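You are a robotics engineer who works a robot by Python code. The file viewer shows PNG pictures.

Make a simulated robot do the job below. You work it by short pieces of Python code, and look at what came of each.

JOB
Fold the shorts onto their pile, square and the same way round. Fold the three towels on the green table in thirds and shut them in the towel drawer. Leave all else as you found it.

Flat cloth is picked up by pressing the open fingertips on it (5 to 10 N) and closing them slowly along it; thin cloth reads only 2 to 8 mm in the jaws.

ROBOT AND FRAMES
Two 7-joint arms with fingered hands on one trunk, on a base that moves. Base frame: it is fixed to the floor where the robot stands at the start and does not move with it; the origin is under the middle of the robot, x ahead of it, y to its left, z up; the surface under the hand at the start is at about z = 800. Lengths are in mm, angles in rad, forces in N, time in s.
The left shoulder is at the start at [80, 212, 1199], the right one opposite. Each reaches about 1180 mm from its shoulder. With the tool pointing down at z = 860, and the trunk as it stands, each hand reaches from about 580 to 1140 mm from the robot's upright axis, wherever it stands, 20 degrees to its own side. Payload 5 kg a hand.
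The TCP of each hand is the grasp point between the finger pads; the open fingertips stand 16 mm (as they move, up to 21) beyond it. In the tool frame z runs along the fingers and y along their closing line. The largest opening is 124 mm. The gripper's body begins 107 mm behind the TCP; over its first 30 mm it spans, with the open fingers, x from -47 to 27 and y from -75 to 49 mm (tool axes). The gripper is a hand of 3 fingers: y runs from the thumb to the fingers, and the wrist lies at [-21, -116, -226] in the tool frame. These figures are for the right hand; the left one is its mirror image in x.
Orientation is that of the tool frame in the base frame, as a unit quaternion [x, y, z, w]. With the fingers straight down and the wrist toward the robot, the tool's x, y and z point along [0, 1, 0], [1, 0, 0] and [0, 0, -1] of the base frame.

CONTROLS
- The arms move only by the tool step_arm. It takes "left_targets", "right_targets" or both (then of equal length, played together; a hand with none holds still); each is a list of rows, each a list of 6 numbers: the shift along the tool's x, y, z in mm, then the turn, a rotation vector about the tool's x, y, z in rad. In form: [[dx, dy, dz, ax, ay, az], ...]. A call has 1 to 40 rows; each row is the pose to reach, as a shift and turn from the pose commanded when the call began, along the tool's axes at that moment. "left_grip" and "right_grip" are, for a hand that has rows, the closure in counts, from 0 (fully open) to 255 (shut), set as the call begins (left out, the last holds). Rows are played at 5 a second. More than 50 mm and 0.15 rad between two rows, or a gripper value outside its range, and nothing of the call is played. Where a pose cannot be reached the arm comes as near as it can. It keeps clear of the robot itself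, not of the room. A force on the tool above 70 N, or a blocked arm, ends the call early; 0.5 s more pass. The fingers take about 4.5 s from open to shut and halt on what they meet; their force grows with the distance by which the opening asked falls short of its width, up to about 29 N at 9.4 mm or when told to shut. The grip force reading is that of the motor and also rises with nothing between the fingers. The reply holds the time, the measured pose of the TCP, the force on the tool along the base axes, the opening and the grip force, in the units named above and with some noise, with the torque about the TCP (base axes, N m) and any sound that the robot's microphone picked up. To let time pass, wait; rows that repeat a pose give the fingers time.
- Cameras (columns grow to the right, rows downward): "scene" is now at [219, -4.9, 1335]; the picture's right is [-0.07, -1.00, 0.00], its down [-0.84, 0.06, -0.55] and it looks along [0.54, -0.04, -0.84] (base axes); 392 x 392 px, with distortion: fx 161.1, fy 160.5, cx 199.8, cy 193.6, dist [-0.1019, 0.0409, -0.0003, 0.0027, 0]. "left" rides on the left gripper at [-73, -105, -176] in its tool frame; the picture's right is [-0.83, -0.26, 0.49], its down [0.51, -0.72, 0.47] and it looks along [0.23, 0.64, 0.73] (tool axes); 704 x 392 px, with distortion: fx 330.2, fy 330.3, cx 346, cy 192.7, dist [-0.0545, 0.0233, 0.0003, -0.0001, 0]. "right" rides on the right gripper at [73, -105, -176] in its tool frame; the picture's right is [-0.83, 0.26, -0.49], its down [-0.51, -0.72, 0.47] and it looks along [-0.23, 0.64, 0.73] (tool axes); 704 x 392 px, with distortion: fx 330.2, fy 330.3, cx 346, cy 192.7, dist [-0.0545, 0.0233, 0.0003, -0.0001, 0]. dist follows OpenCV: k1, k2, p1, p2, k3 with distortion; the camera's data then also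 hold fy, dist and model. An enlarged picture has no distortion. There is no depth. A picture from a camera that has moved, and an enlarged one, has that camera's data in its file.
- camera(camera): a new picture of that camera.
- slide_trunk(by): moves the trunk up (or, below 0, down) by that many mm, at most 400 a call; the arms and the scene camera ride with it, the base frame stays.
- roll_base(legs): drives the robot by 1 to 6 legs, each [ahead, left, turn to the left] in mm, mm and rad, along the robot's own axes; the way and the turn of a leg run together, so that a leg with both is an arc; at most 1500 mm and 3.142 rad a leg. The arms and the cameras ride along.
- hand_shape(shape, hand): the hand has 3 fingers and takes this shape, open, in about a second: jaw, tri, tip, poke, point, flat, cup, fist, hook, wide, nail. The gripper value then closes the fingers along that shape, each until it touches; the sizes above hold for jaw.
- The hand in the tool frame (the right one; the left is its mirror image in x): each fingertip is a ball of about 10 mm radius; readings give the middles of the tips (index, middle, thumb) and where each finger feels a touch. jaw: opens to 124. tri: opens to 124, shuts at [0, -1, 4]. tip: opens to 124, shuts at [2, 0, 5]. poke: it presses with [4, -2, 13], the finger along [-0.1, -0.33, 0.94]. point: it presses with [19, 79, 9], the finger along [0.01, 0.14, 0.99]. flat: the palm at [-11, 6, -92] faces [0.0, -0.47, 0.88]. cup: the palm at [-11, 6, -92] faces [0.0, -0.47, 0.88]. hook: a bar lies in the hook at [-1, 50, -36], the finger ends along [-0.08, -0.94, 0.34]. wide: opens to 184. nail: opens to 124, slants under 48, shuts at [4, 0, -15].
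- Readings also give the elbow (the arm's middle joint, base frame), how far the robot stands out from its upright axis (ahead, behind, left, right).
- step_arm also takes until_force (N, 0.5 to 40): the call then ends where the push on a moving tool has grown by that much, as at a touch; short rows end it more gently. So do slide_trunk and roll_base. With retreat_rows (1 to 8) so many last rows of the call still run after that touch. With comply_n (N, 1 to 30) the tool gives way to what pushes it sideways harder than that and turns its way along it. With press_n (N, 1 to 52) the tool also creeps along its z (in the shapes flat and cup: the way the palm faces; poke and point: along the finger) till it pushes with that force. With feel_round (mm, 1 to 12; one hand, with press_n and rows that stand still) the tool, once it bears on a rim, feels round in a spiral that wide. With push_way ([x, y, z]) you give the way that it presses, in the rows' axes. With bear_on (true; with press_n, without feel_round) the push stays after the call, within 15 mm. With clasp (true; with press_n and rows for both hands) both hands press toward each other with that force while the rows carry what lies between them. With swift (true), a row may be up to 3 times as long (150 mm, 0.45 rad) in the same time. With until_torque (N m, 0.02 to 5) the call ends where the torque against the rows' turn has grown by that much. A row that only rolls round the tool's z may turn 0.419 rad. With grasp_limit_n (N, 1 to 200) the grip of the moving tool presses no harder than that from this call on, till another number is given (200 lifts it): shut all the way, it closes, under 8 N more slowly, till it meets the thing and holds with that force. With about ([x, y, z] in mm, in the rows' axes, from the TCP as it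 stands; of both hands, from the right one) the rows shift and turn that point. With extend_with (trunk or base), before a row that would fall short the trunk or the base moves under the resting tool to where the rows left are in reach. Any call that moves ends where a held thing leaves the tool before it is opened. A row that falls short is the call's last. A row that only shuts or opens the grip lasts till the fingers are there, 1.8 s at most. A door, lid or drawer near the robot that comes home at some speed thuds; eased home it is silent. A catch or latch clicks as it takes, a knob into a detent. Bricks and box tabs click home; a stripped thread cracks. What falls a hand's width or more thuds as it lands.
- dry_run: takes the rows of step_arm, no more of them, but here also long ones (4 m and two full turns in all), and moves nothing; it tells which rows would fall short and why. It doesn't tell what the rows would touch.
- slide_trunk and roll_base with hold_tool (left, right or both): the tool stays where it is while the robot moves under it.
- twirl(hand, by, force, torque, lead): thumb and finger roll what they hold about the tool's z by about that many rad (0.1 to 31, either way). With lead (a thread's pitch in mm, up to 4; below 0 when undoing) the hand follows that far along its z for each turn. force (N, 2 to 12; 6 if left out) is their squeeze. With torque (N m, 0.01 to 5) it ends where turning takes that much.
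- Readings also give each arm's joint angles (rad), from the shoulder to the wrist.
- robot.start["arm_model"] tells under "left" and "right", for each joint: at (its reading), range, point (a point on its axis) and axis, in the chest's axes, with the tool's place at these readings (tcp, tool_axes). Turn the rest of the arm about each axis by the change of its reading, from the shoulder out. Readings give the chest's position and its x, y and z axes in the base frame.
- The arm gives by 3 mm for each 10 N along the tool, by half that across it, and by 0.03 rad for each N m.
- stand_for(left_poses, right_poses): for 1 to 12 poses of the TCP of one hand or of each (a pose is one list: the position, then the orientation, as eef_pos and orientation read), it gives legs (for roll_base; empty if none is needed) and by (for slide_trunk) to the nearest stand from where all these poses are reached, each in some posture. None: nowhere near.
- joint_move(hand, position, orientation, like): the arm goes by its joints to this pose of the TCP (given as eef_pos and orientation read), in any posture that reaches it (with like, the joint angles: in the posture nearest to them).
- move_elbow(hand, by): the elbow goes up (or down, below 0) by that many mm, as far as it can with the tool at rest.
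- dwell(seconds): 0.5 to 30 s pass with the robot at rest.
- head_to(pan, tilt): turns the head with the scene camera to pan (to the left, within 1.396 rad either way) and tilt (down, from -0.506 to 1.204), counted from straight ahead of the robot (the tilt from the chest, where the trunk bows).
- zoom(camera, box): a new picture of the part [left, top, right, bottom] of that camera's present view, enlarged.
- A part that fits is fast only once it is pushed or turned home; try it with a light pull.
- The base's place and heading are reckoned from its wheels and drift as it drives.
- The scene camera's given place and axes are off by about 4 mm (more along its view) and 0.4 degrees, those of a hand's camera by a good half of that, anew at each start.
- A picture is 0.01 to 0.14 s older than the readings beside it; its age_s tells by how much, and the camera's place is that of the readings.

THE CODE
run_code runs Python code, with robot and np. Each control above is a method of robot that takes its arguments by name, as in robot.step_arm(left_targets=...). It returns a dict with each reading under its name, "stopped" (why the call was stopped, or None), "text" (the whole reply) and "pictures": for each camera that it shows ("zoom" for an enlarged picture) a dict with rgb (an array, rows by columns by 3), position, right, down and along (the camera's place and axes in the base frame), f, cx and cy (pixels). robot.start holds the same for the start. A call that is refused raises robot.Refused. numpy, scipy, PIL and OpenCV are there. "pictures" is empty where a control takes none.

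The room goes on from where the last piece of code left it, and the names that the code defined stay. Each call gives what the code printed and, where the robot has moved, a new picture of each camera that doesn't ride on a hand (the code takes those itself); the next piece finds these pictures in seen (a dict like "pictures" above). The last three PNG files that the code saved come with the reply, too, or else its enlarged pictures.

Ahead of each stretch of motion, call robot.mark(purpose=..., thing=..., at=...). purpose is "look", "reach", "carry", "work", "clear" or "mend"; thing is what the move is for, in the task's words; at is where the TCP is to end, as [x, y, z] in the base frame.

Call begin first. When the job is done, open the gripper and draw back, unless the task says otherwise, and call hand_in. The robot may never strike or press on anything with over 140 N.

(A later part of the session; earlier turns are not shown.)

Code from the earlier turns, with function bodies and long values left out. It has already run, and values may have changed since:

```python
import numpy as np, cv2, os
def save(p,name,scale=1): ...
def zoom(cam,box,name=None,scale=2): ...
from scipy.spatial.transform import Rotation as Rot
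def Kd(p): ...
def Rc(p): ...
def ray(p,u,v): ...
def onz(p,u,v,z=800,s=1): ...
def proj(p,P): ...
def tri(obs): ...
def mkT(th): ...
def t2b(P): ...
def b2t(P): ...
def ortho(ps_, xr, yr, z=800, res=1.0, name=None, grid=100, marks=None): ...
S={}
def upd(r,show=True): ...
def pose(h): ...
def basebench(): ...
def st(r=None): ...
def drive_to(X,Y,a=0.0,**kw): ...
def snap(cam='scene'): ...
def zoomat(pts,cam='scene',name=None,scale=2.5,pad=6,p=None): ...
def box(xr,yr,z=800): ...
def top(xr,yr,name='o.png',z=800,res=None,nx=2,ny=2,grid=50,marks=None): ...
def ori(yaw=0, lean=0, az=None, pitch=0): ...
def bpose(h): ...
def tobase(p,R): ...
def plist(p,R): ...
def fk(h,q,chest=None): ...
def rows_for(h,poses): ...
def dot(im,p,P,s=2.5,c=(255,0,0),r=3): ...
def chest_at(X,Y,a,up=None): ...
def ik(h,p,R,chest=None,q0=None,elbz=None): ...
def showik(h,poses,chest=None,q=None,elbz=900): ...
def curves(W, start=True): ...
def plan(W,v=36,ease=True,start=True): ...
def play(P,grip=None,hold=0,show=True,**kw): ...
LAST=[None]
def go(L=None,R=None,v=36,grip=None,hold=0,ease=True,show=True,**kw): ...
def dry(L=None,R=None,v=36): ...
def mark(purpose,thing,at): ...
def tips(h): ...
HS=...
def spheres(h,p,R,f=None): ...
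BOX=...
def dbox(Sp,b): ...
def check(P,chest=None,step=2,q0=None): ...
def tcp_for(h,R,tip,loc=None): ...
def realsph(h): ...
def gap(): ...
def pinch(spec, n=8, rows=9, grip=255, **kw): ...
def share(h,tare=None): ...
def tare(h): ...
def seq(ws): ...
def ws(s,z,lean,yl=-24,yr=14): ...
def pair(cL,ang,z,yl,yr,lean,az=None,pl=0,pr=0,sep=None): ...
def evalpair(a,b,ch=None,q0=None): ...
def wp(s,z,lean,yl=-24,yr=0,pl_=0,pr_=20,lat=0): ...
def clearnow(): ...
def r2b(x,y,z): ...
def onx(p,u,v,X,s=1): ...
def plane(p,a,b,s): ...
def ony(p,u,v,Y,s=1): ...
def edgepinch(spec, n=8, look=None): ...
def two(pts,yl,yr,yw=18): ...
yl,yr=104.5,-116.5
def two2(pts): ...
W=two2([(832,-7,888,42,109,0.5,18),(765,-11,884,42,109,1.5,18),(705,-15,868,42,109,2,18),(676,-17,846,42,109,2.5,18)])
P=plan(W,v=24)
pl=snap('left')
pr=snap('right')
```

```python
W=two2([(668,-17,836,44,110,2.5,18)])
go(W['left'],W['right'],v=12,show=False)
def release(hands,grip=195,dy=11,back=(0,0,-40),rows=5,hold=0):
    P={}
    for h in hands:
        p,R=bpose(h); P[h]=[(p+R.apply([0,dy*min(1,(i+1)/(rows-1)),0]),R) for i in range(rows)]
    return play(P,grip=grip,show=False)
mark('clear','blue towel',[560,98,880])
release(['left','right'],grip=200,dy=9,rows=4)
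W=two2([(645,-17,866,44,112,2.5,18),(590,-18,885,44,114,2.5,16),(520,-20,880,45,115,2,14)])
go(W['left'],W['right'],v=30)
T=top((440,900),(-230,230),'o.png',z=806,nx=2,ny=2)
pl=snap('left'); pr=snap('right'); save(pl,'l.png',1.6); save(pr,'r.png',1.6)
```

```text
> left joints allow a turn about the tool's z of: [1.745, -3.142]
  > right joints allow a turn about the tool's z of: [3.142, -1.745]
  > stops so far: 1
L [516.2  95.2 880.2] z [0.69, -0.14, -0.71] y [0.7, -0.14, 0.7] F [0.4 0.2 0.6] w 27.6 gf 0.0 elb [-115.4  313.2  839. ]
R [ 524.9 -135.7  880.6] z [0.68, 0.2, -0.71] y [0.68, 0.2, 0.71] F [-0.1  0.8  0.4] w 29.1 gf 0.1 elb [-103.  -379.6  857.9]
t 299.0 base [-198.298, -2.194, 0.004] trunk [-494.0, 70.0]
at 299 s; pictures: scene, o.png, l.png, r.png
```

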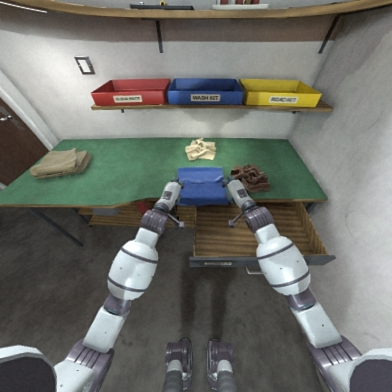

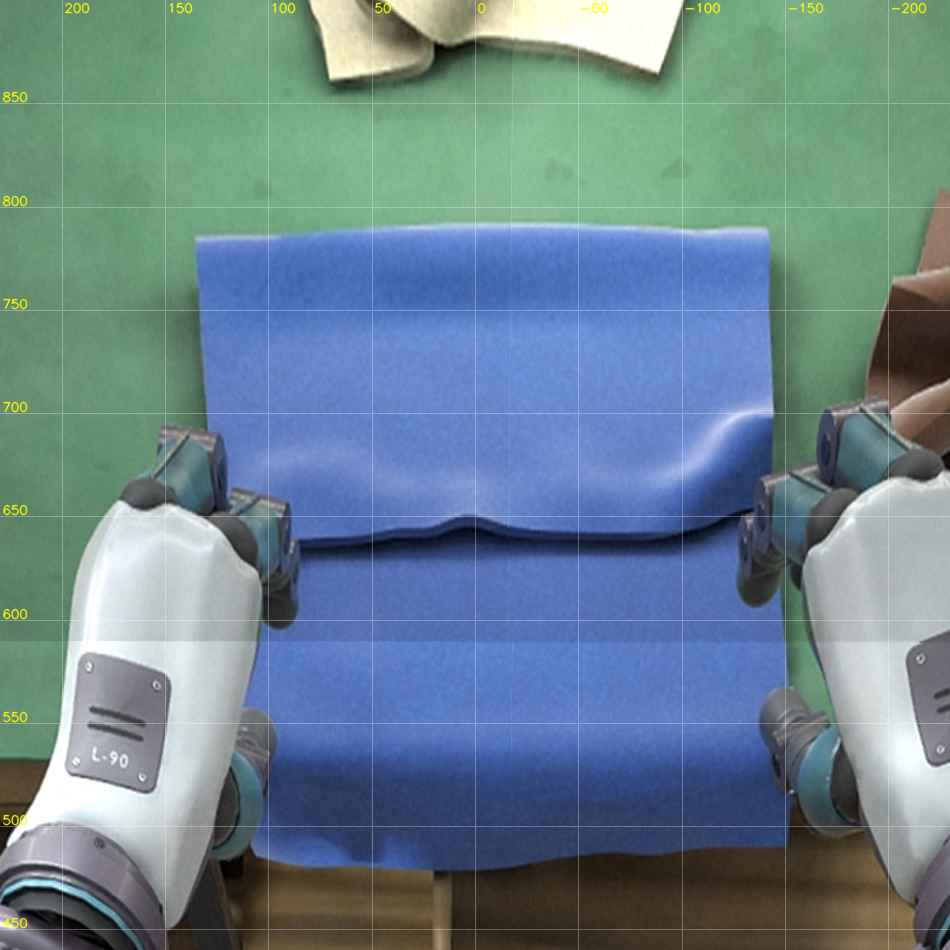

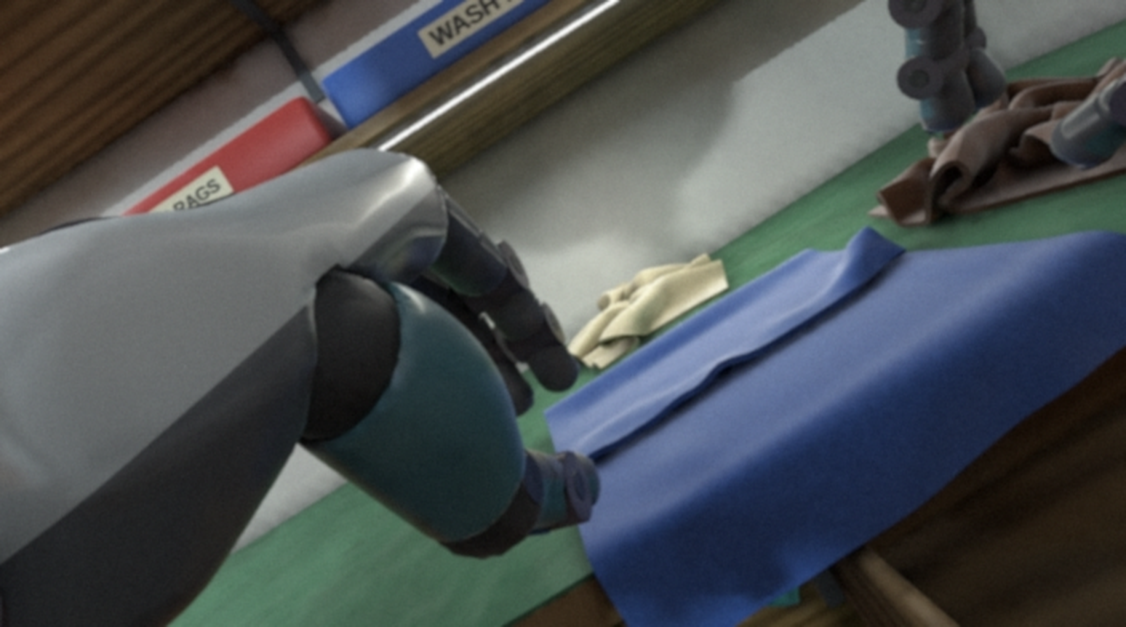

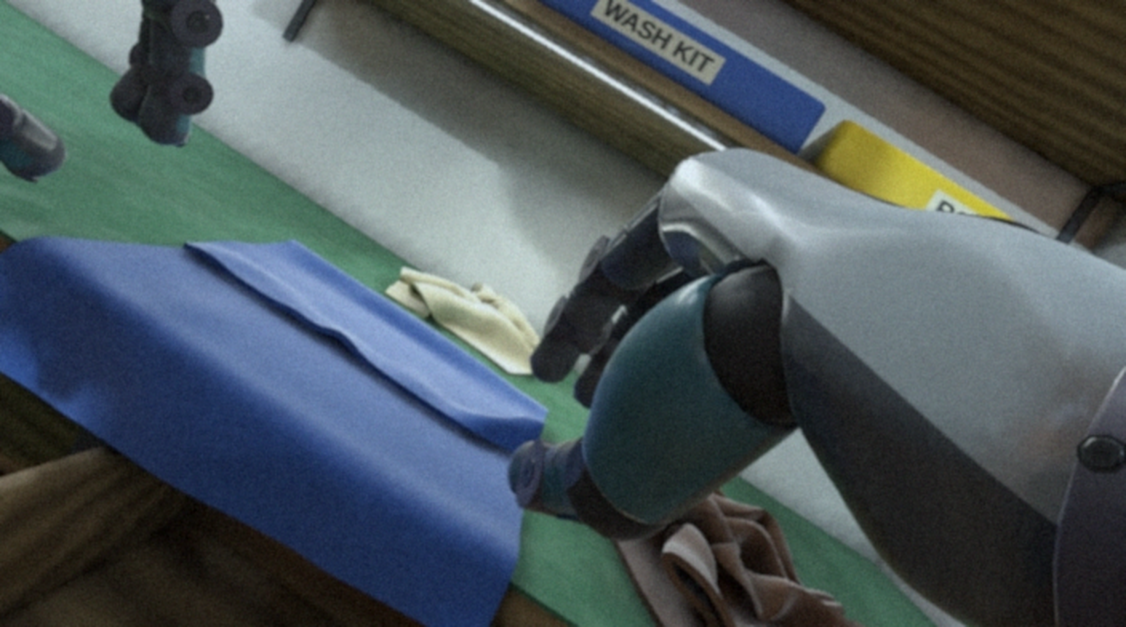

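```python
ps=snap(); oc=b2t(ps['position']); print(oc)
def rayb(p,u,v,s=1):
    u=(u+.5)/s-.5; v=(v+.5)/s-.5
    return b2t(p['position']), b2t(ray(p,u,v)*1000)/1000
def edge3d(p,u,v,s,Xapp,zapp=806):
    o,r=rayb(p,u,v,s); best=None
    for t in np.arange(50,600,0.5):
        q=o+r*t; k=(zapp-oc[2])/(q[2]-oc[2]); a=oc+(q-oc)*k
        e=abs(a[0]-Xapp(a[1]))
        if best is None or e<best[0]: best=(e,q,a)
    return np.round(best[1],1),np.round(best[2],1)
Xa=lambda y: np.interp(y,[-151,-100,-50,0,50,100,107],[490,487,484,479,480,483,486])
for p,pts in [(pl,[(800,588),(870,543),(1000,455),(1120,355)]),(pr,[(2,375),(100,440),(190,492),(300,552),(425,624)])]:
    for u,v in pts: print(edge3d(p,u,v,1.6,Xa))
print(BOX)
```

```text
[ -17.2   -3.5 1463.3]
(array([509.9,  45.8, 766.4]), array([479.9,  43. , 806. ]))
(array([506.4,  12.8, 770. ]), array([479.2,  11.9, 806. ]))
(array([513.8, -54.1, 767. ]), array([484. , -51.2, 806. ]))
(array([ 503.7, -107.8,  784.5]), array([ 487.2, -104.5,  806. ]))
(array([507.4,  67.8, 771. ]), array([480.8,  64.2, 806. ]))
(array([499.9,  11.6, 778.5]), array([479.2,  11. , 806. ]))
(array([499.3, -31. , 783.1]), array([482. , -30.1, 806. ]))
(array([497.9, -80.4, 790.2]), array([485.8, -78.6, 806. ]))
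(array([ 497. , -134.2,  795.5]), array([ 489. , -132.2,  806. ]))
{'shelf': ([880, -700, 1137], [1170, 607, 1225]), 'upshelf': ([870, -760, 1475], [1170, 1210, 1560]), 'wall': ([1166, -2000, 0], [1400, 3000, 3000]), 'rwall': ([-2000, -1200, 0], [1400, -730, 3000]), 'table': ([530, -730, 740], [1170, 1190, 803]), 'table2': ([475, 400, 740], [1170, 1190, 803]), 'drawerfront': ([205, -600, 680], [237, 45, 785]), 'handle': ([163, -360, 705], [212, -205, 725]), 'drawerL': ([230, 14, 680], [540, 30, 768]), 'drawerR': ([230, -588, 680], [540, -572, 768]), 'drawerfloor': ([230, -588, 670], [590, 30, 693])}
at 299 s; pictures: none, as the robot has not moved
```

```python
def orr(h,theta,yw,sk=0):
    # pinch plane rolled about bench Y: theta=90 -> flat (cloth leaves along +X), theta=0 -> cloth leaves downward; yw = inward turn within the pinch plane
    s=-1 if h=='left' else 1
    return Rot.from_euler('z',sk,degrees=True)*ori(0,pitch=theta)*Rot.from_euler('y',s*yw,degrees=True)
print(np.round(orr('left',50,30).as_matrix(),2))
print(robot.start['arm_model']['left'].keys() if isinstance(robot.start['arm_model']['left'],dict) else '')
for yw in (0,15,30,45):
    print('yw',yw)
    q=None
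    q=showik('left',[((520,90,815),orr('left',55,yw)),((600,95,900),orr('left',25,yw)),((690,100,890),orr('left',-10,yw)),((750,104,850),orr('left',-25,yw)),((750,104,850),orr('left',-35,yw)),((750,104,850),orr('left',-45,yw))])
```

```text
[[ 0.4  0.6  0.7]
 [ 0.9  0.  -0.5]
 [-0.3  0.8 -0.6]]
dict_keys(['at', 'range', 'point', 'axis', 'slides', 'tcp', 'tool_axes'])
yw 0
l [520, 90, 815] err 0.0 minmargin 0.22 j2 q [0.22, -0.18, -0.05, 1.81, -0.3, -0.08, 0.11] elb [-174.0, 122.0, 835.0] wr [269.0, 111.0, 849.0]
l [600, 95, 900] err 0.0 minmargin 0.19 j2 q [0.6, -0.21, -0.03, 1.86, -0.19, -1.02, -0.04] elb [2.0, 109.0, 861.0] wr [400.0, 116.0, 1055.0]
l [690, 100, 890] err 0.0 minmargin 0.22 j2 q [1.1, -0.18, 0.06, 1.26, -0.19, -1.52, -0.0] elb [198.0, 126.0, 983.0] wr [615.0, 121.0, 1132.0]
l [750, 104, 850] err 0.1 minmargin 0.29 j2 q [1.5, -0.11, 0.11, 0.42, -0.16, -1.36, 0.06] elb [300.0, 158.0, 1141.0] wr [740.0, 125.0, 1103.0]
l [750, 104, 850] err 26.9 minmargin 0.12 j4 q [1.63, -0.1, 0.14, 0.16, -0.17, -1.34, 0.08] elb [319.0, 167.0, 1202.0] wr [750.0, 128.0, 1107.0]
l [750, 104, 850] err 60.4 minmargin 0.12 j4 q [1.64, -0.1, 0.19, 0.16, -0.2, -1.45, 0.08] elb [319.0, 169.0, 1203.0] wr [751.0, 132.0, 1109.0]
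yw 15
l [520, 90, 815] err 0.0 minmargin 0.53 j2 q [0.27, 0.13, -0.2, 1.79, -0.1, -0.06, 0.36] elb [-153.0, 262.0, 830.0] wr [280.0, 169.0, 842.0]
l [600, 95, 900] err 0.0 minmargin 0.67 j4 q [0.68, 0.32, -0.36, 1.85, 0.18, -0.93, 0.53] elb [30.0, 347.0, 883.0] wr [405.0, 174.0, 1043.0]
l [690, 100, 890] err 0.0 minmargin 0.58 j6 q [1.12, 0.19, -0.35, 1.27, 0.47, -1.42, 0.4] elb [203.0, 286.0, 988.0] wr [613.0, 179.0, 1119.0]
l [750, 104, 850] err 0.0 minmargin 0.46 j2 q [1.46, 0.05, -0.34, 0.51, 0.51, -1.34, 0.23] elb [294.0, 223.0, 1120.0] wr [735.0, 183.0, 1091.0]
l [750, 104, 850] err 20.6 minmargin 0.13 j4 q [1.63, 0.0, -0.42, 0.16, 0.61, -1.31, 0.18] elb [319.0, 196.0, 1195.0] wr [750.0, 183.0, 1095.0]
l [750, 104, 850] err 52.7 minmargin 0.12 j4 q [1.63, 0.01, -0.54, 0.16, 0.74, -1.41, 0.23] elb [319.0, 196.0, 1197.0] wr [751.0, 185.0, 1097.0]
yw 30
l [520, 90, 815] err 0.0 minmargin 0.79 j2 q [0.36, 0.39, -0.37, 1.71, 0.15, 0.1, 0.51] elb [-111.0, 378.0, 859.0] wr [302.0, 221.0, 826.0]
l [600, 95, 900] err 0.0 minmargin 0.73 j4 q [0.71, 0.5, -0.45, 1.78, 0.51, -0.68, 0.62] elb [33.0, 422.0, 916.0] wr [417.0, 226.0, 1018.0]
l [690, 100, 890] err 0.0 minmargin 0.74 j2 q [1.12, 0.34, -0.48, 1.26, 0.83, -1.22, 0.54] elb [192.0, 354.0, 1000.0] wr [608.0, 231.0, 1092.0]
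l [750, 104, 850] err 0.0 minmargin 0.53 j4 q [1.42, 0.16, -0.49, 0.57, 0.89, -1.26, 0.32] elb [283.0, 268.0, 1103.0] wr [723.0, 235.0, 1066.0]
l [750, 104, 850] err 13.1 minmargin 0.13 j4 q [1.6, 0.07, -0.53, 0.16, 0.96, -1.27, 0.23] elb [316.0, 223.0, 1182.0] wr [744.0, 234.0, 1071.0]
l [750, 104, 850] err 41.8 minmargin 0.12 j4 q [1.61, 0.07, -0.63, 0.16, 1.04, -1.37, 0.32] elb [317.0, 222.0, 1186.0] wr [745.0, 233.0, 1075.0]
yw 45
l [520, 90, 815] err 0.0 minmargin 0.94 j4 q [0.5, 0.55, -0.55, 1.58, 0.13, 0.35, 0.84] elb [-59.0, 444.0, 898.0] wr [335.0, 265.0, 803.0]
l [600, 95, 900] err 0.0 minmargin 0.84 j4 q [0.96, 0.78, -0.91, 1.68, 0.67, -0.22, 1.0] elb [75.0, 526.0, 1023.0] wr [434.0, 270.0, 982.0]
l [690, 100, 890] err 0.0 minmargin 0.96 j2 q [1.23, 0.55, -0.85, 1.23, 1.33, -0.86, 0.63] elb [189.0, 437.0, 1052.0] wr [601.0, 275.0, 1052.0]
l [750, 104, 850] err 0.0 minmargin 0.57 j4 q [1.42, 0.29, -0.83, 0.6, 1.45, -1.08, 0.39] elb [271.0, 322.0, 1101.0] wr [706.0, 279.0, 1030.0]
l [750, 104, 850] err 4.7 minmargin 0.14 j4 q [1.57, 0.14, -0.82, 0.17, 1.48, -1.2, 0.27] elb [309.0, 247.0, 1163.0] wr [732.0, 278.0, 1036.0]
l [750, 104, 850] err 28.3 minmargin 0.12 j4 q [1.59, 0.13, -0.87, 0.16, 1.49, -1.3, 0.39] elb [311.0, 244.0, 1169.0] wr [734.0, 275.0, 1043.0]
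at 299 s; pictures: none, as the robot has not moved
```

```python
def scoop_pose(h,th,yw,thumb,w,sk=0):
    R=orr(h,th,yw,sk); return (np.array(thumb,float)-R.apply([0,-(w/2+10),4]),R)
def ftips(h,pose,w):
    s=-1 if h=='left' else 1
    return np.round(pose[0]+pose[1].apply([[9*s,w/2+10,5],[-16*s,w/2+10,6],[0,-w/2-10,4]]))
for th,w in [(50,85),(42,100),(38,105)]:
    W={}
    for h,y,x in (('left',91,517),('right',-135,518)):
        W[h]=[scoop_pose(h,th,26,(x-42,y,785),w),scoop_pose(h,th,26,(x-33,y,752),w),scoop_pose(h,th,26,(x,y,750),w)]
        print(h,np.round(W[h][-1][0]),ftips(h,W[h][-1],w).tolist())
    P=plan(W,v=24); print(th,w,len(P['left'])); check(P)
```

```text
left [548.  93. 793.] [[582.0, 82.0, 832.0], [591.0, 105.0, 825.0], [517.0, 91.0, 750.0]]
right [ 549. -137.  793.] [[583.0, -126.0, 832.0], [592.0, -149.0, 825.0], [518.0, -135.0, 750.0]]
50 85 9
left ik err 0.0 margin 0.51 end elbow [-92.3 356.2 853.2]
right ik err 0.0 margin 0.53 end elbow [ -91.9 -395.7  865.1]
   ('left', 'table') (4, 'row', 8, 'sph', 11)
   ('left', 'drawerL') (54, 'row', 6, 'sph', 0)
   ('right', 'table') (3, 'row', 8, 'sph', 11)
   ('right', 'drawerfront') (-16, 'row', 8, 'sph', 18)
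   ('right', 'handle') (32, 'row', 8, 'sph', 18)
   arms apart 150
left [559.  93. 793.] [[604.0, 82.0, 833.0], [612.0, 105.0, 824.0], [517.0, 91.0, 750.0]]
right [ 560. -137.  793.] [[605.0, -126.0, 833.0], [613.0, -149.0, 824.0], [518.0, -135.0, 750.0]]
42 100 9
left ik err 0.0 margin 0.51 end elbow [-71.1 366.1 859.6]
right ik err 0.0 margin 0.54 end elbow [ -73.4 -400.8  870. ]
   ('left', 'table') (-5, 'row', 8, 'sph', 11)
   ('left', 'drawerL') (54, 'row', 6, 'sph', 0)
   ('right', 'table') (-6, 'row', 8, 'sph', 11)
   ('right', 'drawerfront') (-4, 'row', 8, 'sph', 18)
   ('right', 'handle') (53, 'row', 6, 'sph', 18)
   arms apart 149
left [564.  93. 791.] [[614.0, 82.0, 829.0], [621.0, 105.0, 820.0], [517.0, 91.0, 750.0]]
right [ 565. -137.  791.] [[615.0, -126.0, 829.0], [622.0, -149.0, 820.0], [518.0, -135.0, 750.0]]
38 105 10
left ik err 0.0 margin 0.51 end elbow [-60.5 367.5 862. ]
right ik err 0.0 margin 0.54 end elbow [ -63.6 -400.6  871.7]
   ('left', 'table') (-9, 'row', 9, 'sph', 11)
   ('left', 'drawerL') (55, 'row', 8, 'sph', 0)
   ('right', 'table') (-10, 'row', 9, 'sph', 11)
   ('right', 'drawerfront') (3, 'row', 9, 'sph', 18)
   arms apart 148
at 299 s; pictures: none, as the robot has not moved
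```

```python
print(HS)
clearnow()
for th,yw,w in [(44,15,98),(44,10,98),(40,15,105)]:
    W={}
    for h,y,x in (('left',91,517),('right',-135,518)):
        W[h]=[scoop_pose(h,th,yw,(x-42,y,785),w),scoop_pose(h,th,yw,(x-33,y,752),w),scoop_pose(h,th,yw,(x,y,751),w)]
        print(h,np.round(W[h][-1][0]),ftips(h,W[h][-1],w).tolist())
    P=plan(W,v=24); print(th,yw,w,len(P['left'])); check(P)
```

```text
[[   0.    0.    4.   11.]
 [ -16.   10.    5.   11.]
 [   8.   38.  -25.   14.]
 [ -17.   40.  -25.   14.]
 [   8.   42.  -55.   14.]
 [ -22.   42.  -55.   14.]
 [  10.   30.  -85.   22.]
 [ -20.   30.  -85.   22.]
 [  -8.   -5. -110.   35.]
 [ -10.  -40. -135.   35.]
 [ -15.  -75. -175.   35.]
 [   0.  -35.  -20.   14.]
 [   5.  -50.  -55.   18.]
 [   5.  -50.  -85.   22.]
 [ -21. -116. -226.   56.]
 [  73. -105. -176.   22.]
 [  40. -110. -190.   20.]]
left [557.  92. 795.] [[601.0, 82.0, 834.0], [606.0, 106.0, 829.0], [517.0, 91.0, 751.0]]
right [ 558. -136.  795.] [[602.0, -126.0, 834.0], [607.0, -150.0, 829.0], [518.0, -135.0, 751.0]]
44 15 98 7
left ik err 0.0 margin 0.52 end elbow [-101.4  283.2  834.6]
right ik err 0.0 margin 0.54 end elbow [-103.9 -314.   838.7]
   ('left', 'table') (-2, 'row', 6, 'sph', 11)
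   ('left', 'drawerL') (55, 'row', 4, 'sph', 0)
   ('right', 'drawerfront') (-2, 'row', 6, 'sph', 18)
   ('right', 'table') (-3, 'row', 6, 'sph', 11)
   ('right', 'handle') (46, 'row', 6, 'sph', 18)
   arms apart 134
left [557.  92. 795.] [[601.0, 82.0, 833.0], [605.0, 106.0, 830.0], [517.0, 91.0, 751.0]]
right [ 558. -136.  795.] [[602.0, -126.0, 833.0], [606.0, -150.0, 830.0], [518.0, -135.0, 751.0]]
44 10 98 7
left ik err 0.0 margin 0.49 end elbow [-109.3  245.3  829.4]
right ik err 0.0 margin 0.54 end elbow [-111.4 -274.7  831.4]
   ('left', 'table') (-2, 'row', 6, 'sph', 11)
   ('left', 'drawerL') (53, 'row', 4, 'sph', 11)
   ('right', 'drawerfront') (1, 'row', 6, 'sph', 18)
   ('right', 'table') (-3, 'row', 6, 'sph', 11)
   ('right', 'handle') (46, 'row', 6, 'sph', 18)
   arms apart 101
left [562.  92. 794.] [[612.0, 82.0, 832.0], [617.0, 106.0, 827.0], [517.0, 91.0, 751.0]]
right [ 563. -136.  794.] [[613.0, -126.0, 832.0], [618.0, -150.0, 827.0], [518.0, -135.0, 751.0]]
40 15 105 8
left ik err 0.0 margin 0.52 end elbow [-87.2 289.7 837.3]
right ik err 0.0 margin 0.54 end elbow [ -90.4 -319.1  841.2]
   ('left', 'table') (-7, 'row', 7, 'sph', 11)
   ('left', 'drawerL') (56, 'row', 7, 'sph', 11)
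   ('right', 'table') (-8, 'row', 7, 'sph', 11)
   ('right', 'drawerfront') (2, 'row', 7, 'sph', 18)
   ('right', 'handle') (56, 'row', 6, 'sph', 18)
   arms apart 134
at 299 s; pictures: none, as the robot has not moved
```

```python
mark('reach','blue towel near corners',[548,-136,795])
upd(robot.move_elbow(hand='right',by=130))
th,yw,w=48,16,88
W={}
for h,y,x in (('left',91,517),('right',-135,518)):
    W[h]=[scoop_pose(h,th,yw,(x-45,y,800),w),scoop_pose(h,th,yw,(x-40,y,765),w),scoop_pose(h,th,yw,(x-3,y,753),w)]
    print(h,np.round(W[h][-1][0]),ftips(h,W[h][-1],w).tolist())
P=plan(W,v=24); print(th,yw,w,len(P['left'])); check(P)
```

```text
> stops so far: 1
L [515.8  95.  880. ] z [0.69, -0.14, -0.71] y [0.7, -0.14, 0.7] F [-0.1  0.   0.9] w 27.6 gf 0.2 elb [-115.7  312.3  838.8]
R [ 524.8 -135.9  880.1] z [0.68, 0.2, -0.71] y [0.68, 0.2, 0.71] F [-0.2  0.6  0.4] w 29.1 gf 0.1 elb [  -8.3 -541.4  984. ]
t 300.9 base [-198.347, -2.062, 0.004] trunk [-494.0, 70.0]
left [547.  92. 796.] [[585.0, 82.0, 834.0], [591.0, 106.0, 829.0], [514.0, 91.0, 753.0]]
right [ 548. -136.  796.] [[586.0, -126.0, 834.0], [592.0, -150.0, 829.0], [515.0, -135.0, 753.0]]
48 16 88 8
left ik err 0.0 margin 0.51 end elbow [-116.   283.5  833.5]
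right ik err 0.0 margin 0.53 end elbow [ -56.7 -455.9  901.8]
   ('left', 'table') (6, 'row', 7, 'sph', 11)
   ('left', 'drawerL') (55, 'row', 6, 'sph', 0)
   ('right', 'table') (5, 'row', 7, 'sph', 11)
   ('right', 'drawerfront') (7, 'row', 7, 'sph', 18)
   arms apart 141
at 301 s; pictures: scene
```

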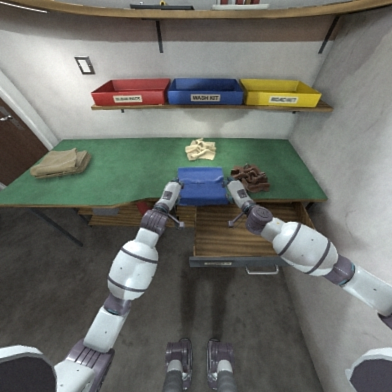

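```python
W={}
for h,y,x in (('left',91,517),('right',-135,518)):
    W[h]=[scoop_pose(h,th,yw,(x-38,y,815),w),scoop_pose(h,th,yw,(x-40,y,778),w)]
P=plan(W,v=10); print(len(P['left'])); check(P)
play(P,grip=80)
print(clearnow()); print(tips('left'),tips('right'))
pl=snap('left'); pr=snap('right'); save(pl,'l.png',1.6); save(pr,'r.png',1.6)
pz=zoomat(box((440,680),(-200,160),800),name='c.png',scale=2.4)
```

```text
12
left ik err 0.0 margin 0.51 end elbow [-150.   288.3  833.2]
right ik err 0.0 margin 0.54 end elbow [ -76.9 -482.4  914.6]
   ('left', 'table') (44, 'row', 11, 'sph', 11)
   ('right', 'table') (43, 'row', 11, 'sph', 11)
   ('right', 'drawerfront') (38, 'row', 11, 'sph', 18)
   arms apart 141
  > left joints allow a turn about the tool's z of: [2.443, -0.698]
  > right joints allow a turn about the tool's z of: [3.491, -5.061]
  > stops so far: 1
L [510.9  92.1 820.5] z [0.72, -0.28, -0.64] y [0.67, -0.0, 0.74] F [-0.2 -0.2  0.3] w 84.0 gf 0.1 elb [-149.3  289.3  832.9]
R [ 511.3 -135.3  821.1] z [0.71, 0.28, -0.65] y [0.67, -0.0, 0.74] F [-0.1  0.4  0.7] w 82.2 gf 0.0 elb [ -76.3 -482.9  914.1]
t 303.9 base [-198.347, -2.062, 0.004] trunk [-494.0, 70.0]
{'l-table': (43, 11), 'l-drawerfront': (86, 15), 'l-drawerL': (64, 11), 'l-drawerfloor': (119, 11), 'r-table': (43, 11), 'r-drawerfront': (39, 18), 'r-handle': (82, 18), 'r-drawerfloor': (101, 11)}
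[[546.8  82.9 857.2]
 [553.  105.9 852. ]
 [478.1  90.6 777.7]] [[ 547.9 -125.3  858.3]
 [ 552.7 -149.5  853.6]
 [ 478.2 -134.7  779.8]]
at 304 s; pictures: scene, l.png, r.png, c.png
```

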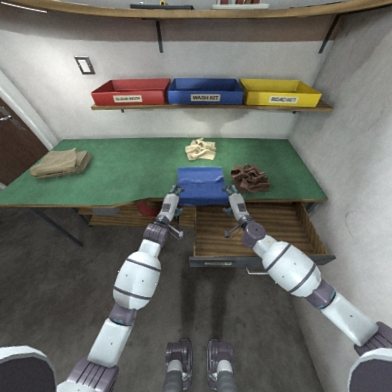

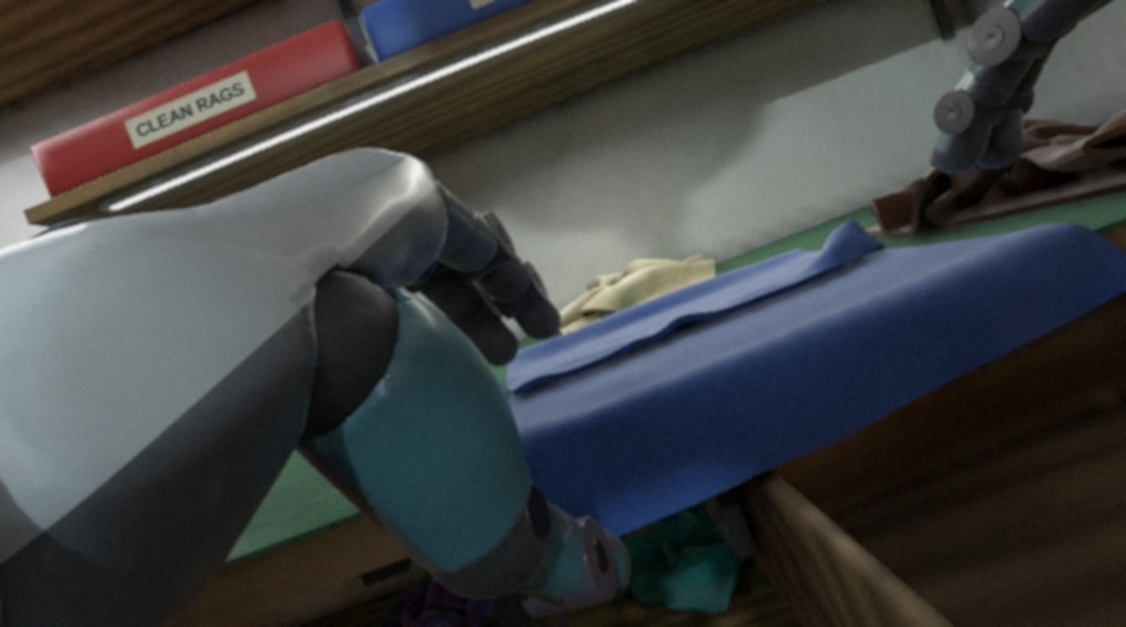

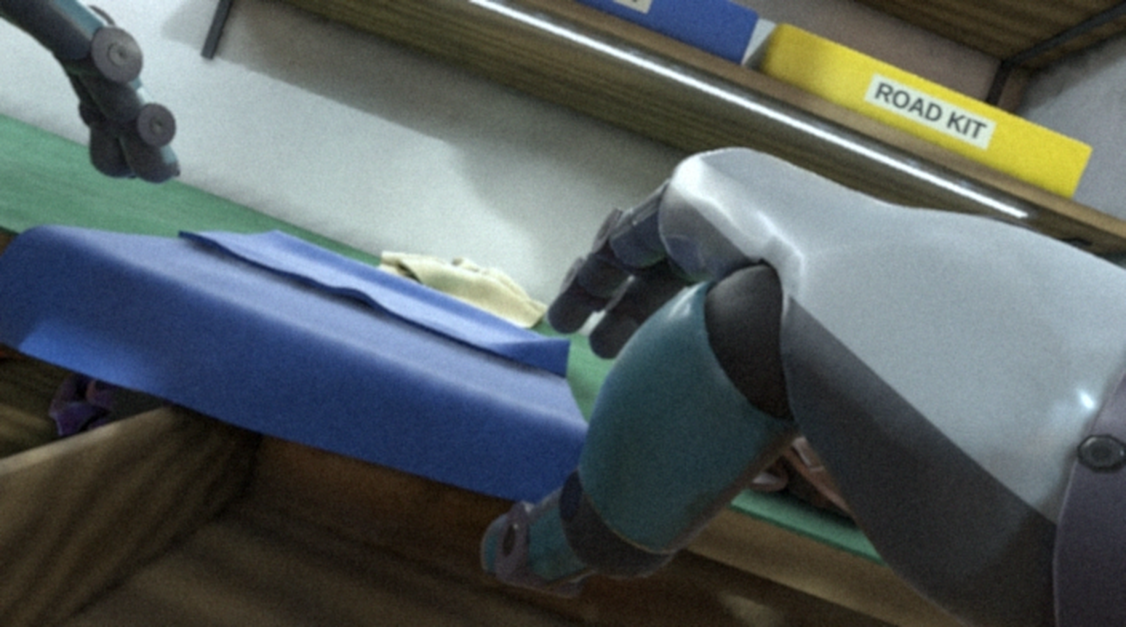

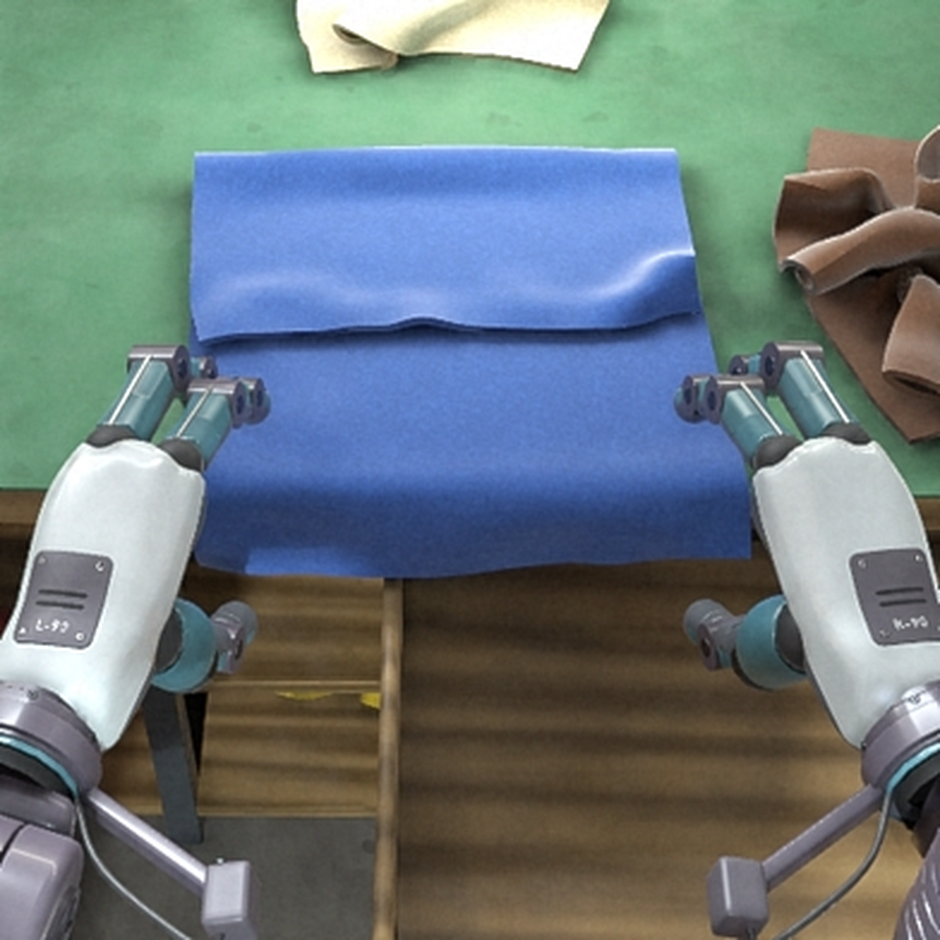

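```python
for p,pts in [(pl,[(620,534),(700,503),(770,471),(900,408),(1000,355),(1110,299)]),(pr,[(5,345),(100,380),(175,403),(300,445),(420,478),(515,500)])]:
    for u,v in pts: print(edge3d(p,u,v,1.6,Xa))
    print()
for u,v in [(197,563),(300,572),(400,577),(600,560),(750,557)]: print(np.round(b2t(onz(pz,u,v,806,2.4))))
```

```text
(array([513.7,  82.9, 763.8]), array([481.7,  77.7, 806. ]))
(array([510. ,  47.8, 766.1]), array([479.8,  44.9, 806. ]))
(array([506.8,  17.5, 769.7]), array([479.3,  16.4, 806. ]))
(array([506.7, -40.1, 774.6]), array([482.8, -38.5, 806. ]))
(array([505.5, -84.4, 780.5]), array([485.9, -81.4, 806. ]))
(array([ 503.5, -131. ,  786.6]), array([ 488.6, -127.4,  806. ]))

(array([511.1,  87.9, 767.7]), array([482. ,  82.9, 806. ]))
(array([507.1,  43.2, 770. ]), array([479.8,  40.8, 806. ]))
(array([503.2,   8.8, 774.1]), array([479.2,   8.3, 806. ]))
(array([506.8, -42.4, 774.9]), array([483.2, -40.6, 806. ]))
(array([506.3, -92.2, 780.1]), array([486.5, -88.8, 806. ]))
(array([ 503.6, -130.5,  786.4]), array([ 488.5, -126.8,  806. ]))

[488. 108. 806.]
[483.  60. 806.]
[480.  13. 806.]
[490. -80. 806.]
[ 491. -150.  806.]
at 304 s; pictures: none, as the robot has not moved
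```

```python
TH_={'left':54,'right':48}; Y_={'left':91,'right':-134}
W={'left':[scoop_pose('left',51,16,(486,91,753),84),scoop_pose('left',54,16,(504,91,746),84),scoop_pose('left',54,16,(521,91,747),84)],
   'right':[scoop_pose('right',48,16,(490,-134,771),82),scoop_pose('right',48,16,(503,-134,768),82),scoop_pose('right',48,16,(515,-134,769),82)]}
P=plan(W,v=12); check(P)
play(P,show=False)
def closing(paths,ths,yw,w0,w1,rate=5.6):
    # paths {h:[(w,(x,y,z))..]} thumb place as a function of the opening
    n=int(np.ceil((w0-w1)/rate)); P={}
    for h,pt in paths.items():
        ws=[a for a,b in pt][::-1]; xs=np.array([b for a,b in pt],float)[::-1]; P[h]=[]
        for i in range(1,n+1):
            w_=max(w1,w0-rate*i); t=[np.interp(w_,ws,xs[:,k]) for k in range(3)]
            P[h].append(scoop_pose(h,ths[h],yw,t,w_))
    return P
paths={'left':[(84,(521,91,747)),(59,(512,91,768)),(34,(508,91,790)),(0,(512,91,812))],'right':[(84,(515,-134,769)),(59,(512,-134,782)),(34,(513,-134,796)),(0,(516,-134,812))]}
if not LAST[0]['stopped']:
    play(closing(paths,TH_,16,83,30),grip=196)
else: st(LAST[0])
print(clearnow()); print(tips('left'),tips('right'))
pl=snap('left'); pr=snap('right'); save(pl,'l.png',1.6); save(pr,'r.png',1.6)
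pz=zoomat(box((440,680),(-200,160),800),name='c.png',scale=2.4)
```

```text
left ik err 0.0 margin 0.55 end elbow [-122.8  269.8  830.6]
right ik err 0.0 margin 0.65 end elbow [ -53.3 -464.7  907.2]
   ('left', 'table') (4, 'row', 6, 'sph', 11)
   ('left', 'drawerL') (41, 'row', 4, 'sph', 15)
   ('right', 'table') (7, 'row', 6, 'sph', 11)
   ('right', 'drawerfront') (16, 'row', 6, 'sph', 18)
   arms apart 141
STOPPED: stopped in row 10 (right hand): the held thing left the tool; the commanded pose is now the measured one
  > left joints allow a turn about the tool's z of: [2.443, -0.698]
  > right joints allow a turn about the tool's z of: [3.491, -5.061]
  > stops so far: 1
  > stopped in row 10 (right hand): the held thing left the tool; the commanded pose is now the measured one
L [519.8  91.6 815.8] z [0.78, -0.28, -0.56] y [0.58, -0.0, 0.81] F [-0.   0.1  0.6] w 15.8 gf 1.0 elb [-150.3  275.2  831. ]
R [ 527.  -134.8  819.3] z [0.72, 0.28, -0.64] y [0.67, -0.0, 0.75] F [0.2 0.5 0.6] w 28.5 gf 0.0 elb [ -67.8 -473.9  910. ]
t 308.2 base [-198.347, -2.062, 0.004] trunk [-494.0, 70.0]
{'l-table': (32, 11), 'l-drawerfront': (70, 15), 'l-drawerL': (60, 11), 'l-drawerfloor': (111, 11), 'r-table': (27, 11), 'r-drawerfront': (29, 18), 'r-handle': (77, 18), 'r-drawerfloor': (99, 11)}
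[[529.5  83.  826. ]
 [535.6 105.8 822.2]
 [510.9  90.9 798.7]] [[ 544.7 -126.2  834.9]
 [ 550.2 -148.4  831.7]
 [ 512.6 -133.9  798.7]]
at 308 s; pictures: scene, l.png, r.png, c.png
```

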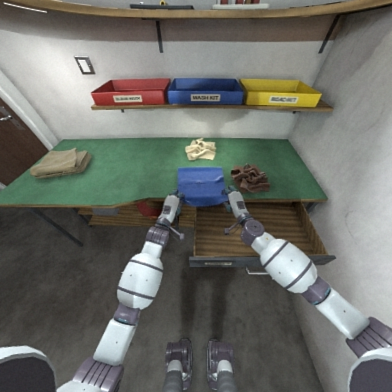

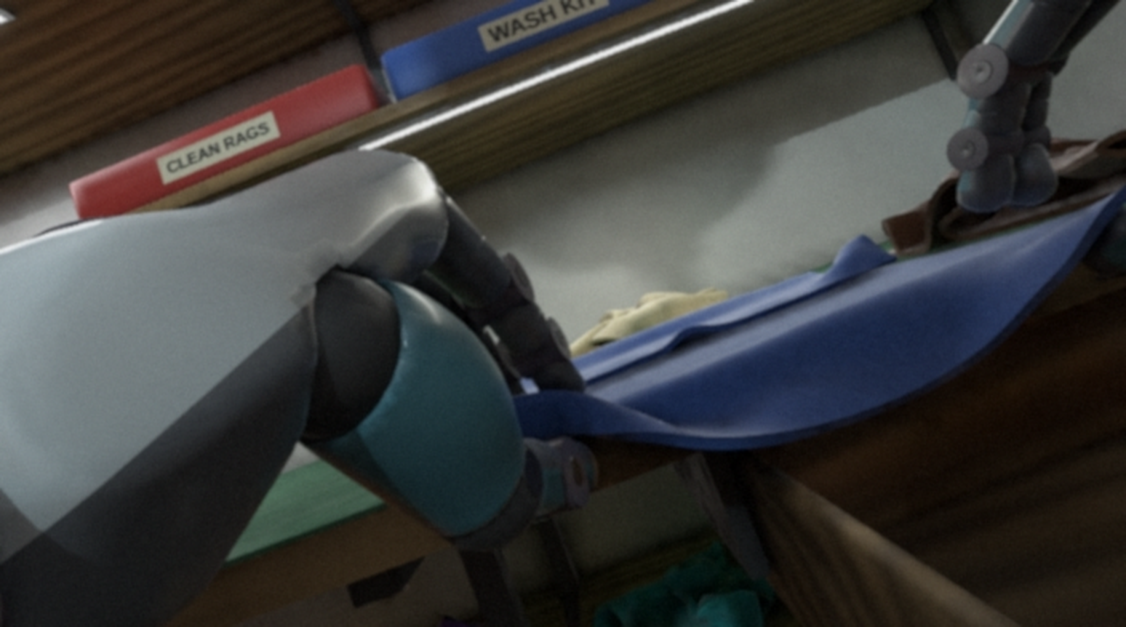

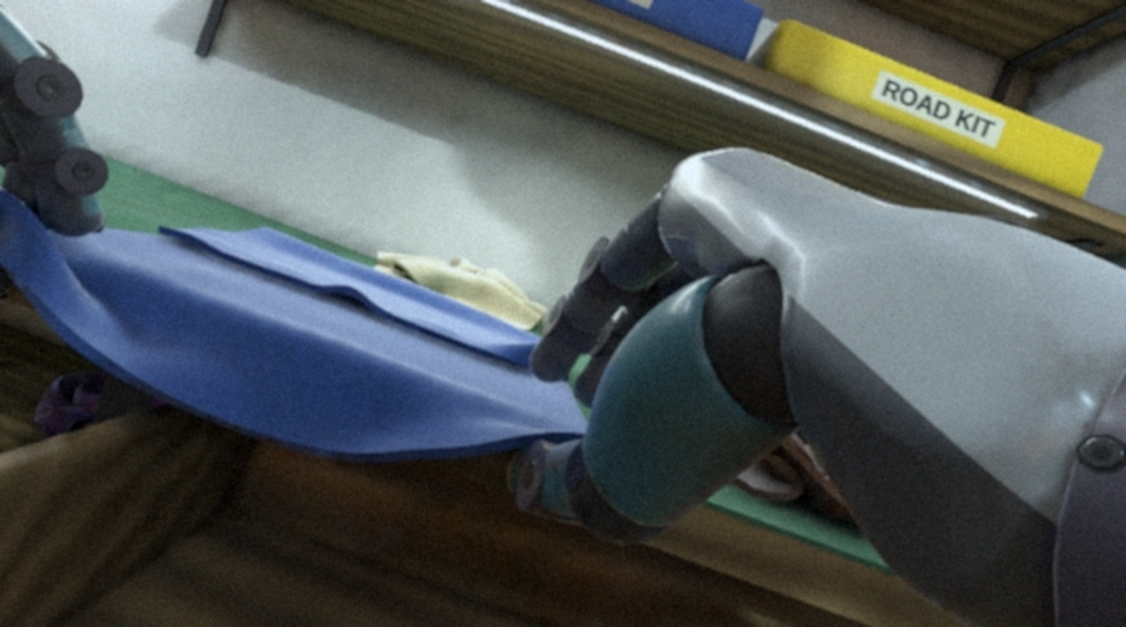

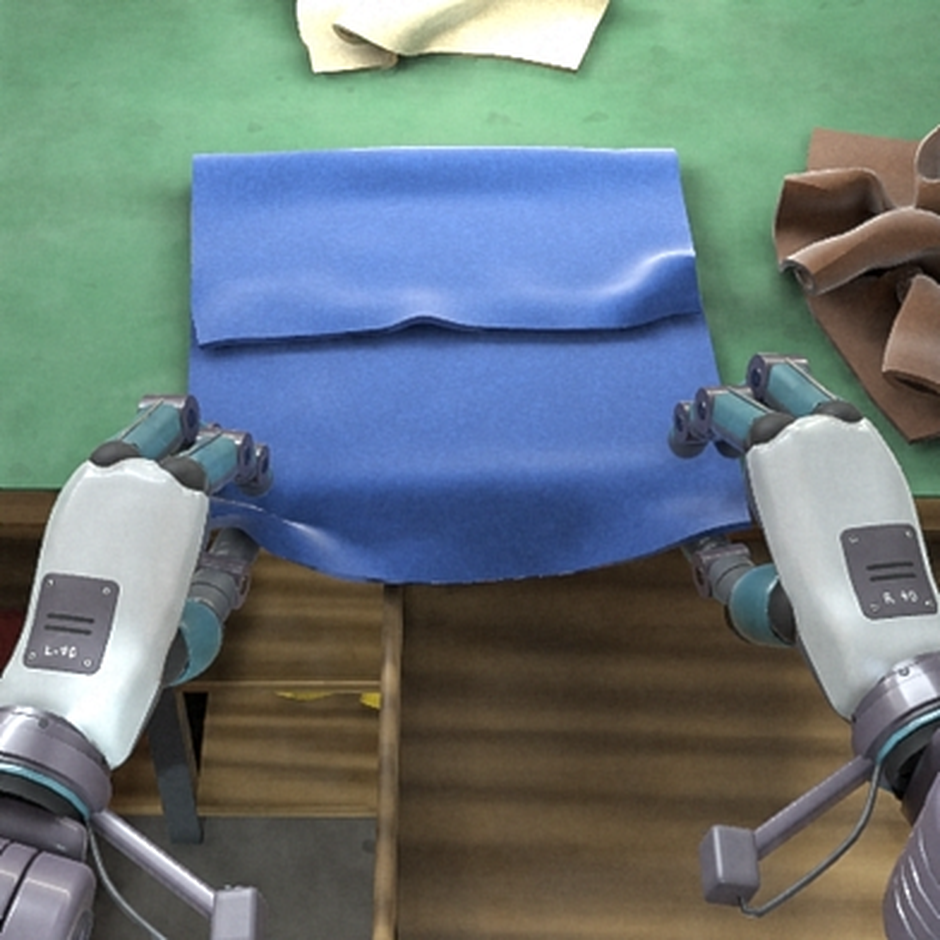

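```python
P={'left':[],'right':[]}
pL=bpose('left'); pR=bpose('right')
eL=scoop_pose('left',54,16,(513,91,810),0); eR=scoop_pose('right',48,16,(516.5,-134,812),0)
for i in range(1,9):
    u=min(1,i/3); v=min(1,i/5)
    P['left'].append((pL[0]+(eL[0]-pL[0])*u,eL[1])); P['right'].append((pR[0]+(eR[0]-pR[0])*v,eR[1]))
play(P,grip=255)
print(S['left_fingertips'],S['right_fingertips'])
z1=zoom('left',[260,170,460,340],'a.png',1.4); z2=zoom('right',[240,170,440,340],'b.png',1.4)
pz=zoomat(box((440,680),(-200,160),800),name='c.png',scale=2.4)
```

```text
> left joints allow a turn about the tool's z of: [2.443, -0.698]
  > right joints allow a turn about the tool's z of: [3.491, -5.061]
  > stops so far: 1
L [515.9  91.4 820.4] z [0.78, -0.28, -0.56] y [0.58, -0.0, 0.81] F [0.3 0.2 1.2] w 1.6 gf 28.5 elb [-153.7  275.5  831. ]
R [ 520.9 -134.9  822.1] z [0.72, 0.28, -0.64] y [0.67, 0.0, 0.75] F [0.3 0.3 0.4] w 0.0 gf 28.8 elb [ -72.  -476.2  911.1]
t 310.4 base [-198.347, -2.062, 0.004] trunk [-494.0, 70.0]
[[-3.2, 6.2, 3.5], [15.6, 4.5, 3.1], [2.5, -10.6, 1.9]] [[7.9, 3.7, 5.5], [-14.7, 1.9, 4.2], [-0.4, -11.0, 4.2]]
at 311 s; pictures: scene, a.png, b.png, c.png
```

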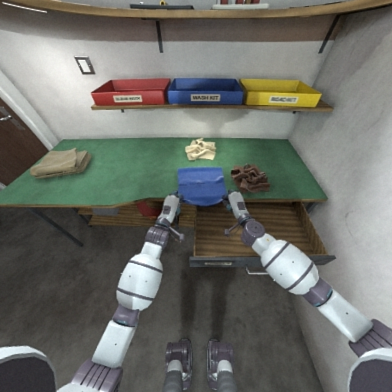

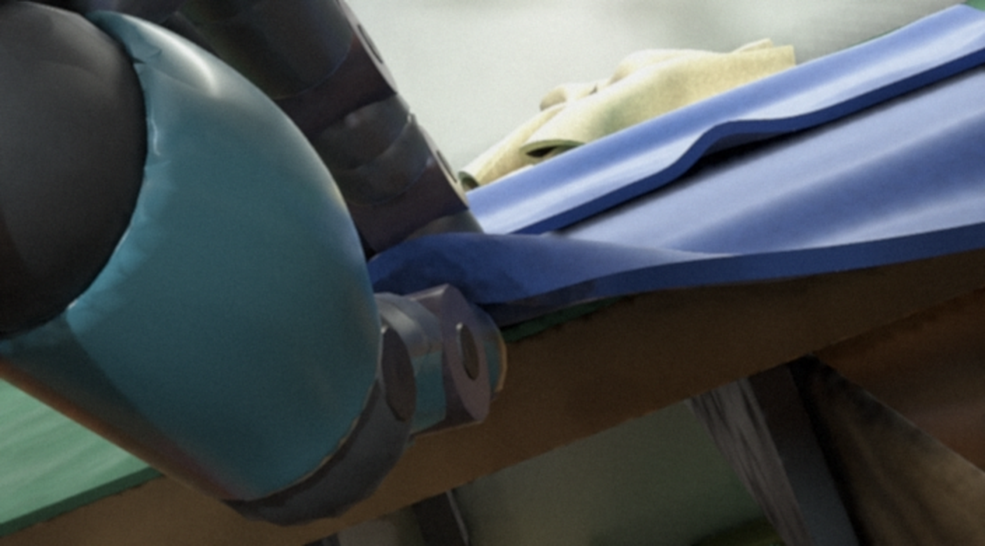

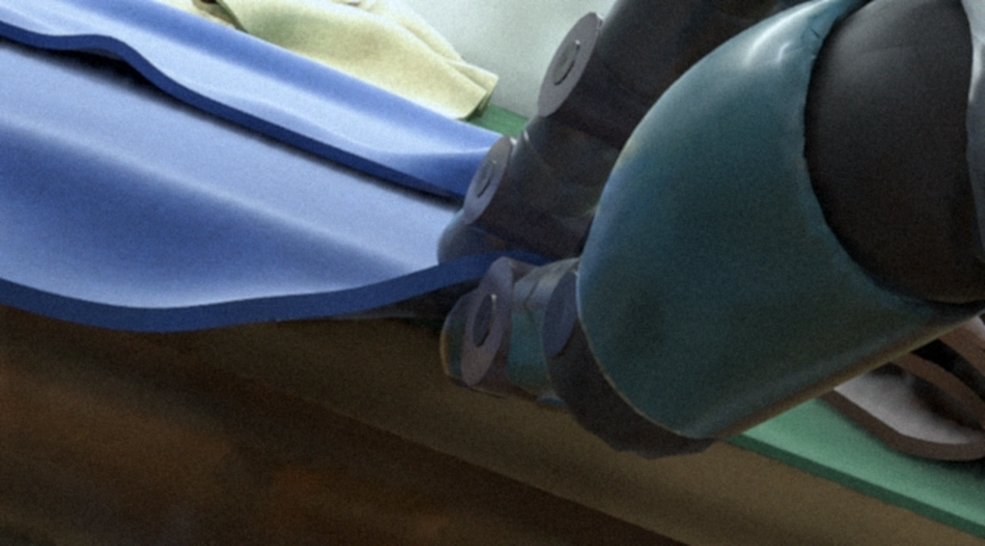

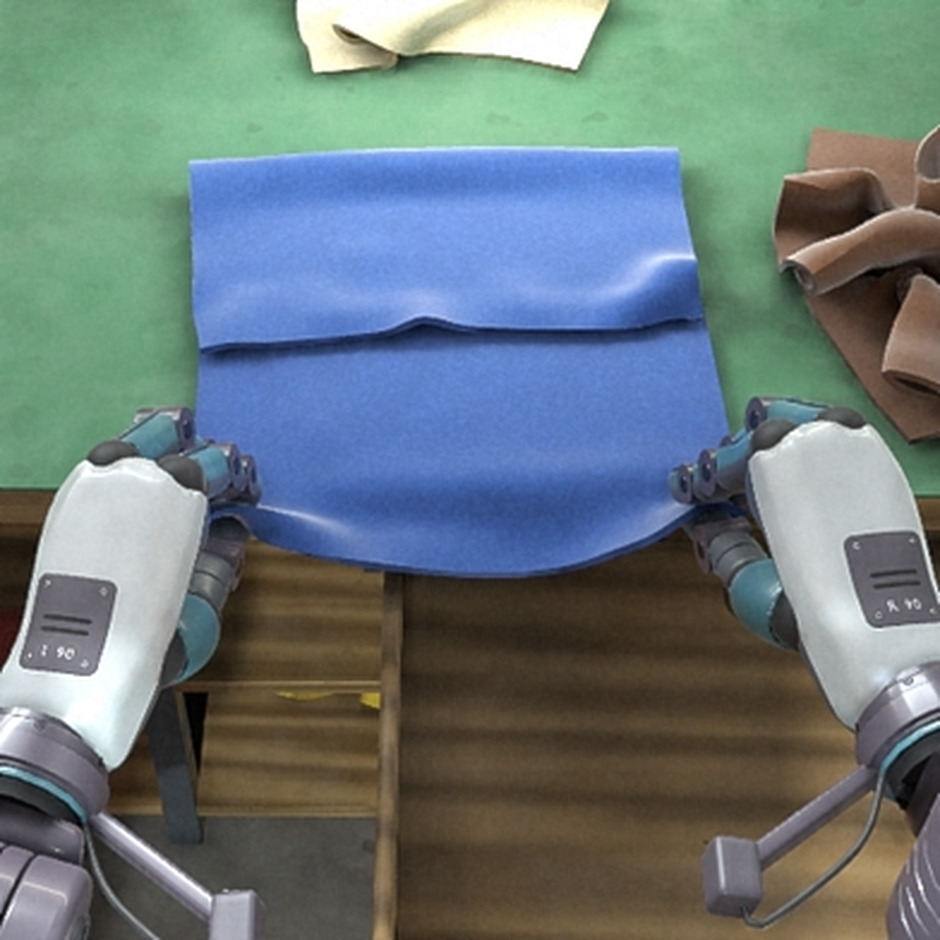

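```python
def arc(h,F,rad,y0,y1,steps,yw=16,sk=0):
    out=[]
    for ang,th,u,k in steps:
        a=np.radians(ang); out.append((np.array([F[0]+rad*k*np.cos(a),y0+(y1-y0)*u,F[1]+rad*k*np.sin(a)]),orr(h,th,yw,sk*u)))
    return out
steps=[(150,42,0.1,1.0),(120,24,0.3,0.98),(90,5,0.5,0.96),(60,-13,0.75,1.0),(38,-24,0.9,1.03),(25,-30,1,1.06)]
W={'left':arc('left',(628,808),109,91.4,104.5,steps,sk=2),'right':arc('right',(638,808),114,-134.9,-120.5,steps,sk=2)}
print([np.round(w[0]).tolist() for w in W['left']]); print([np.round(w[0]).tolist() for w in W['right']])
P=plan(W,v=26); print(len(P['left'])); check(P); dry(W['left'],W['right'],v=26)
```

```text
[[534.0, 93.0, 862.0], [575.0, 95.0, 901.0], [628.0, 98.0, 913.0], [682.0, 101.0, 902.0], [716.0, 103.0, 877.0], [733.0, 104.0, 857.0]]
[[539.0, -133.0, 865.0], [582.0, -131.0, 905.0], [638.0, -128.0, 917.0], [695.0, -124.0, 907.0], [731.0, -122.0, 880.0], [748.0, -120.0, 859.0]]
20
left ik err 0.0 margin 0.44 end elbow [ 293.5  219.1 1117.4]
right ik err 2.7 margin 0.15 end elbow [ 319.5 -213.6 1195.5]
   ('left', 'table') (35, 'row', 0, 'sph', 11)
   ('right', 'table') (33, 'row', 0, 'sph', 11)
   ('right', 'drawerfront') (42, 'row', 0, 'sph', 18)
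   arms apart 138
dry 20 rows: every row is in reach
at 311 s; pictures: scene
```

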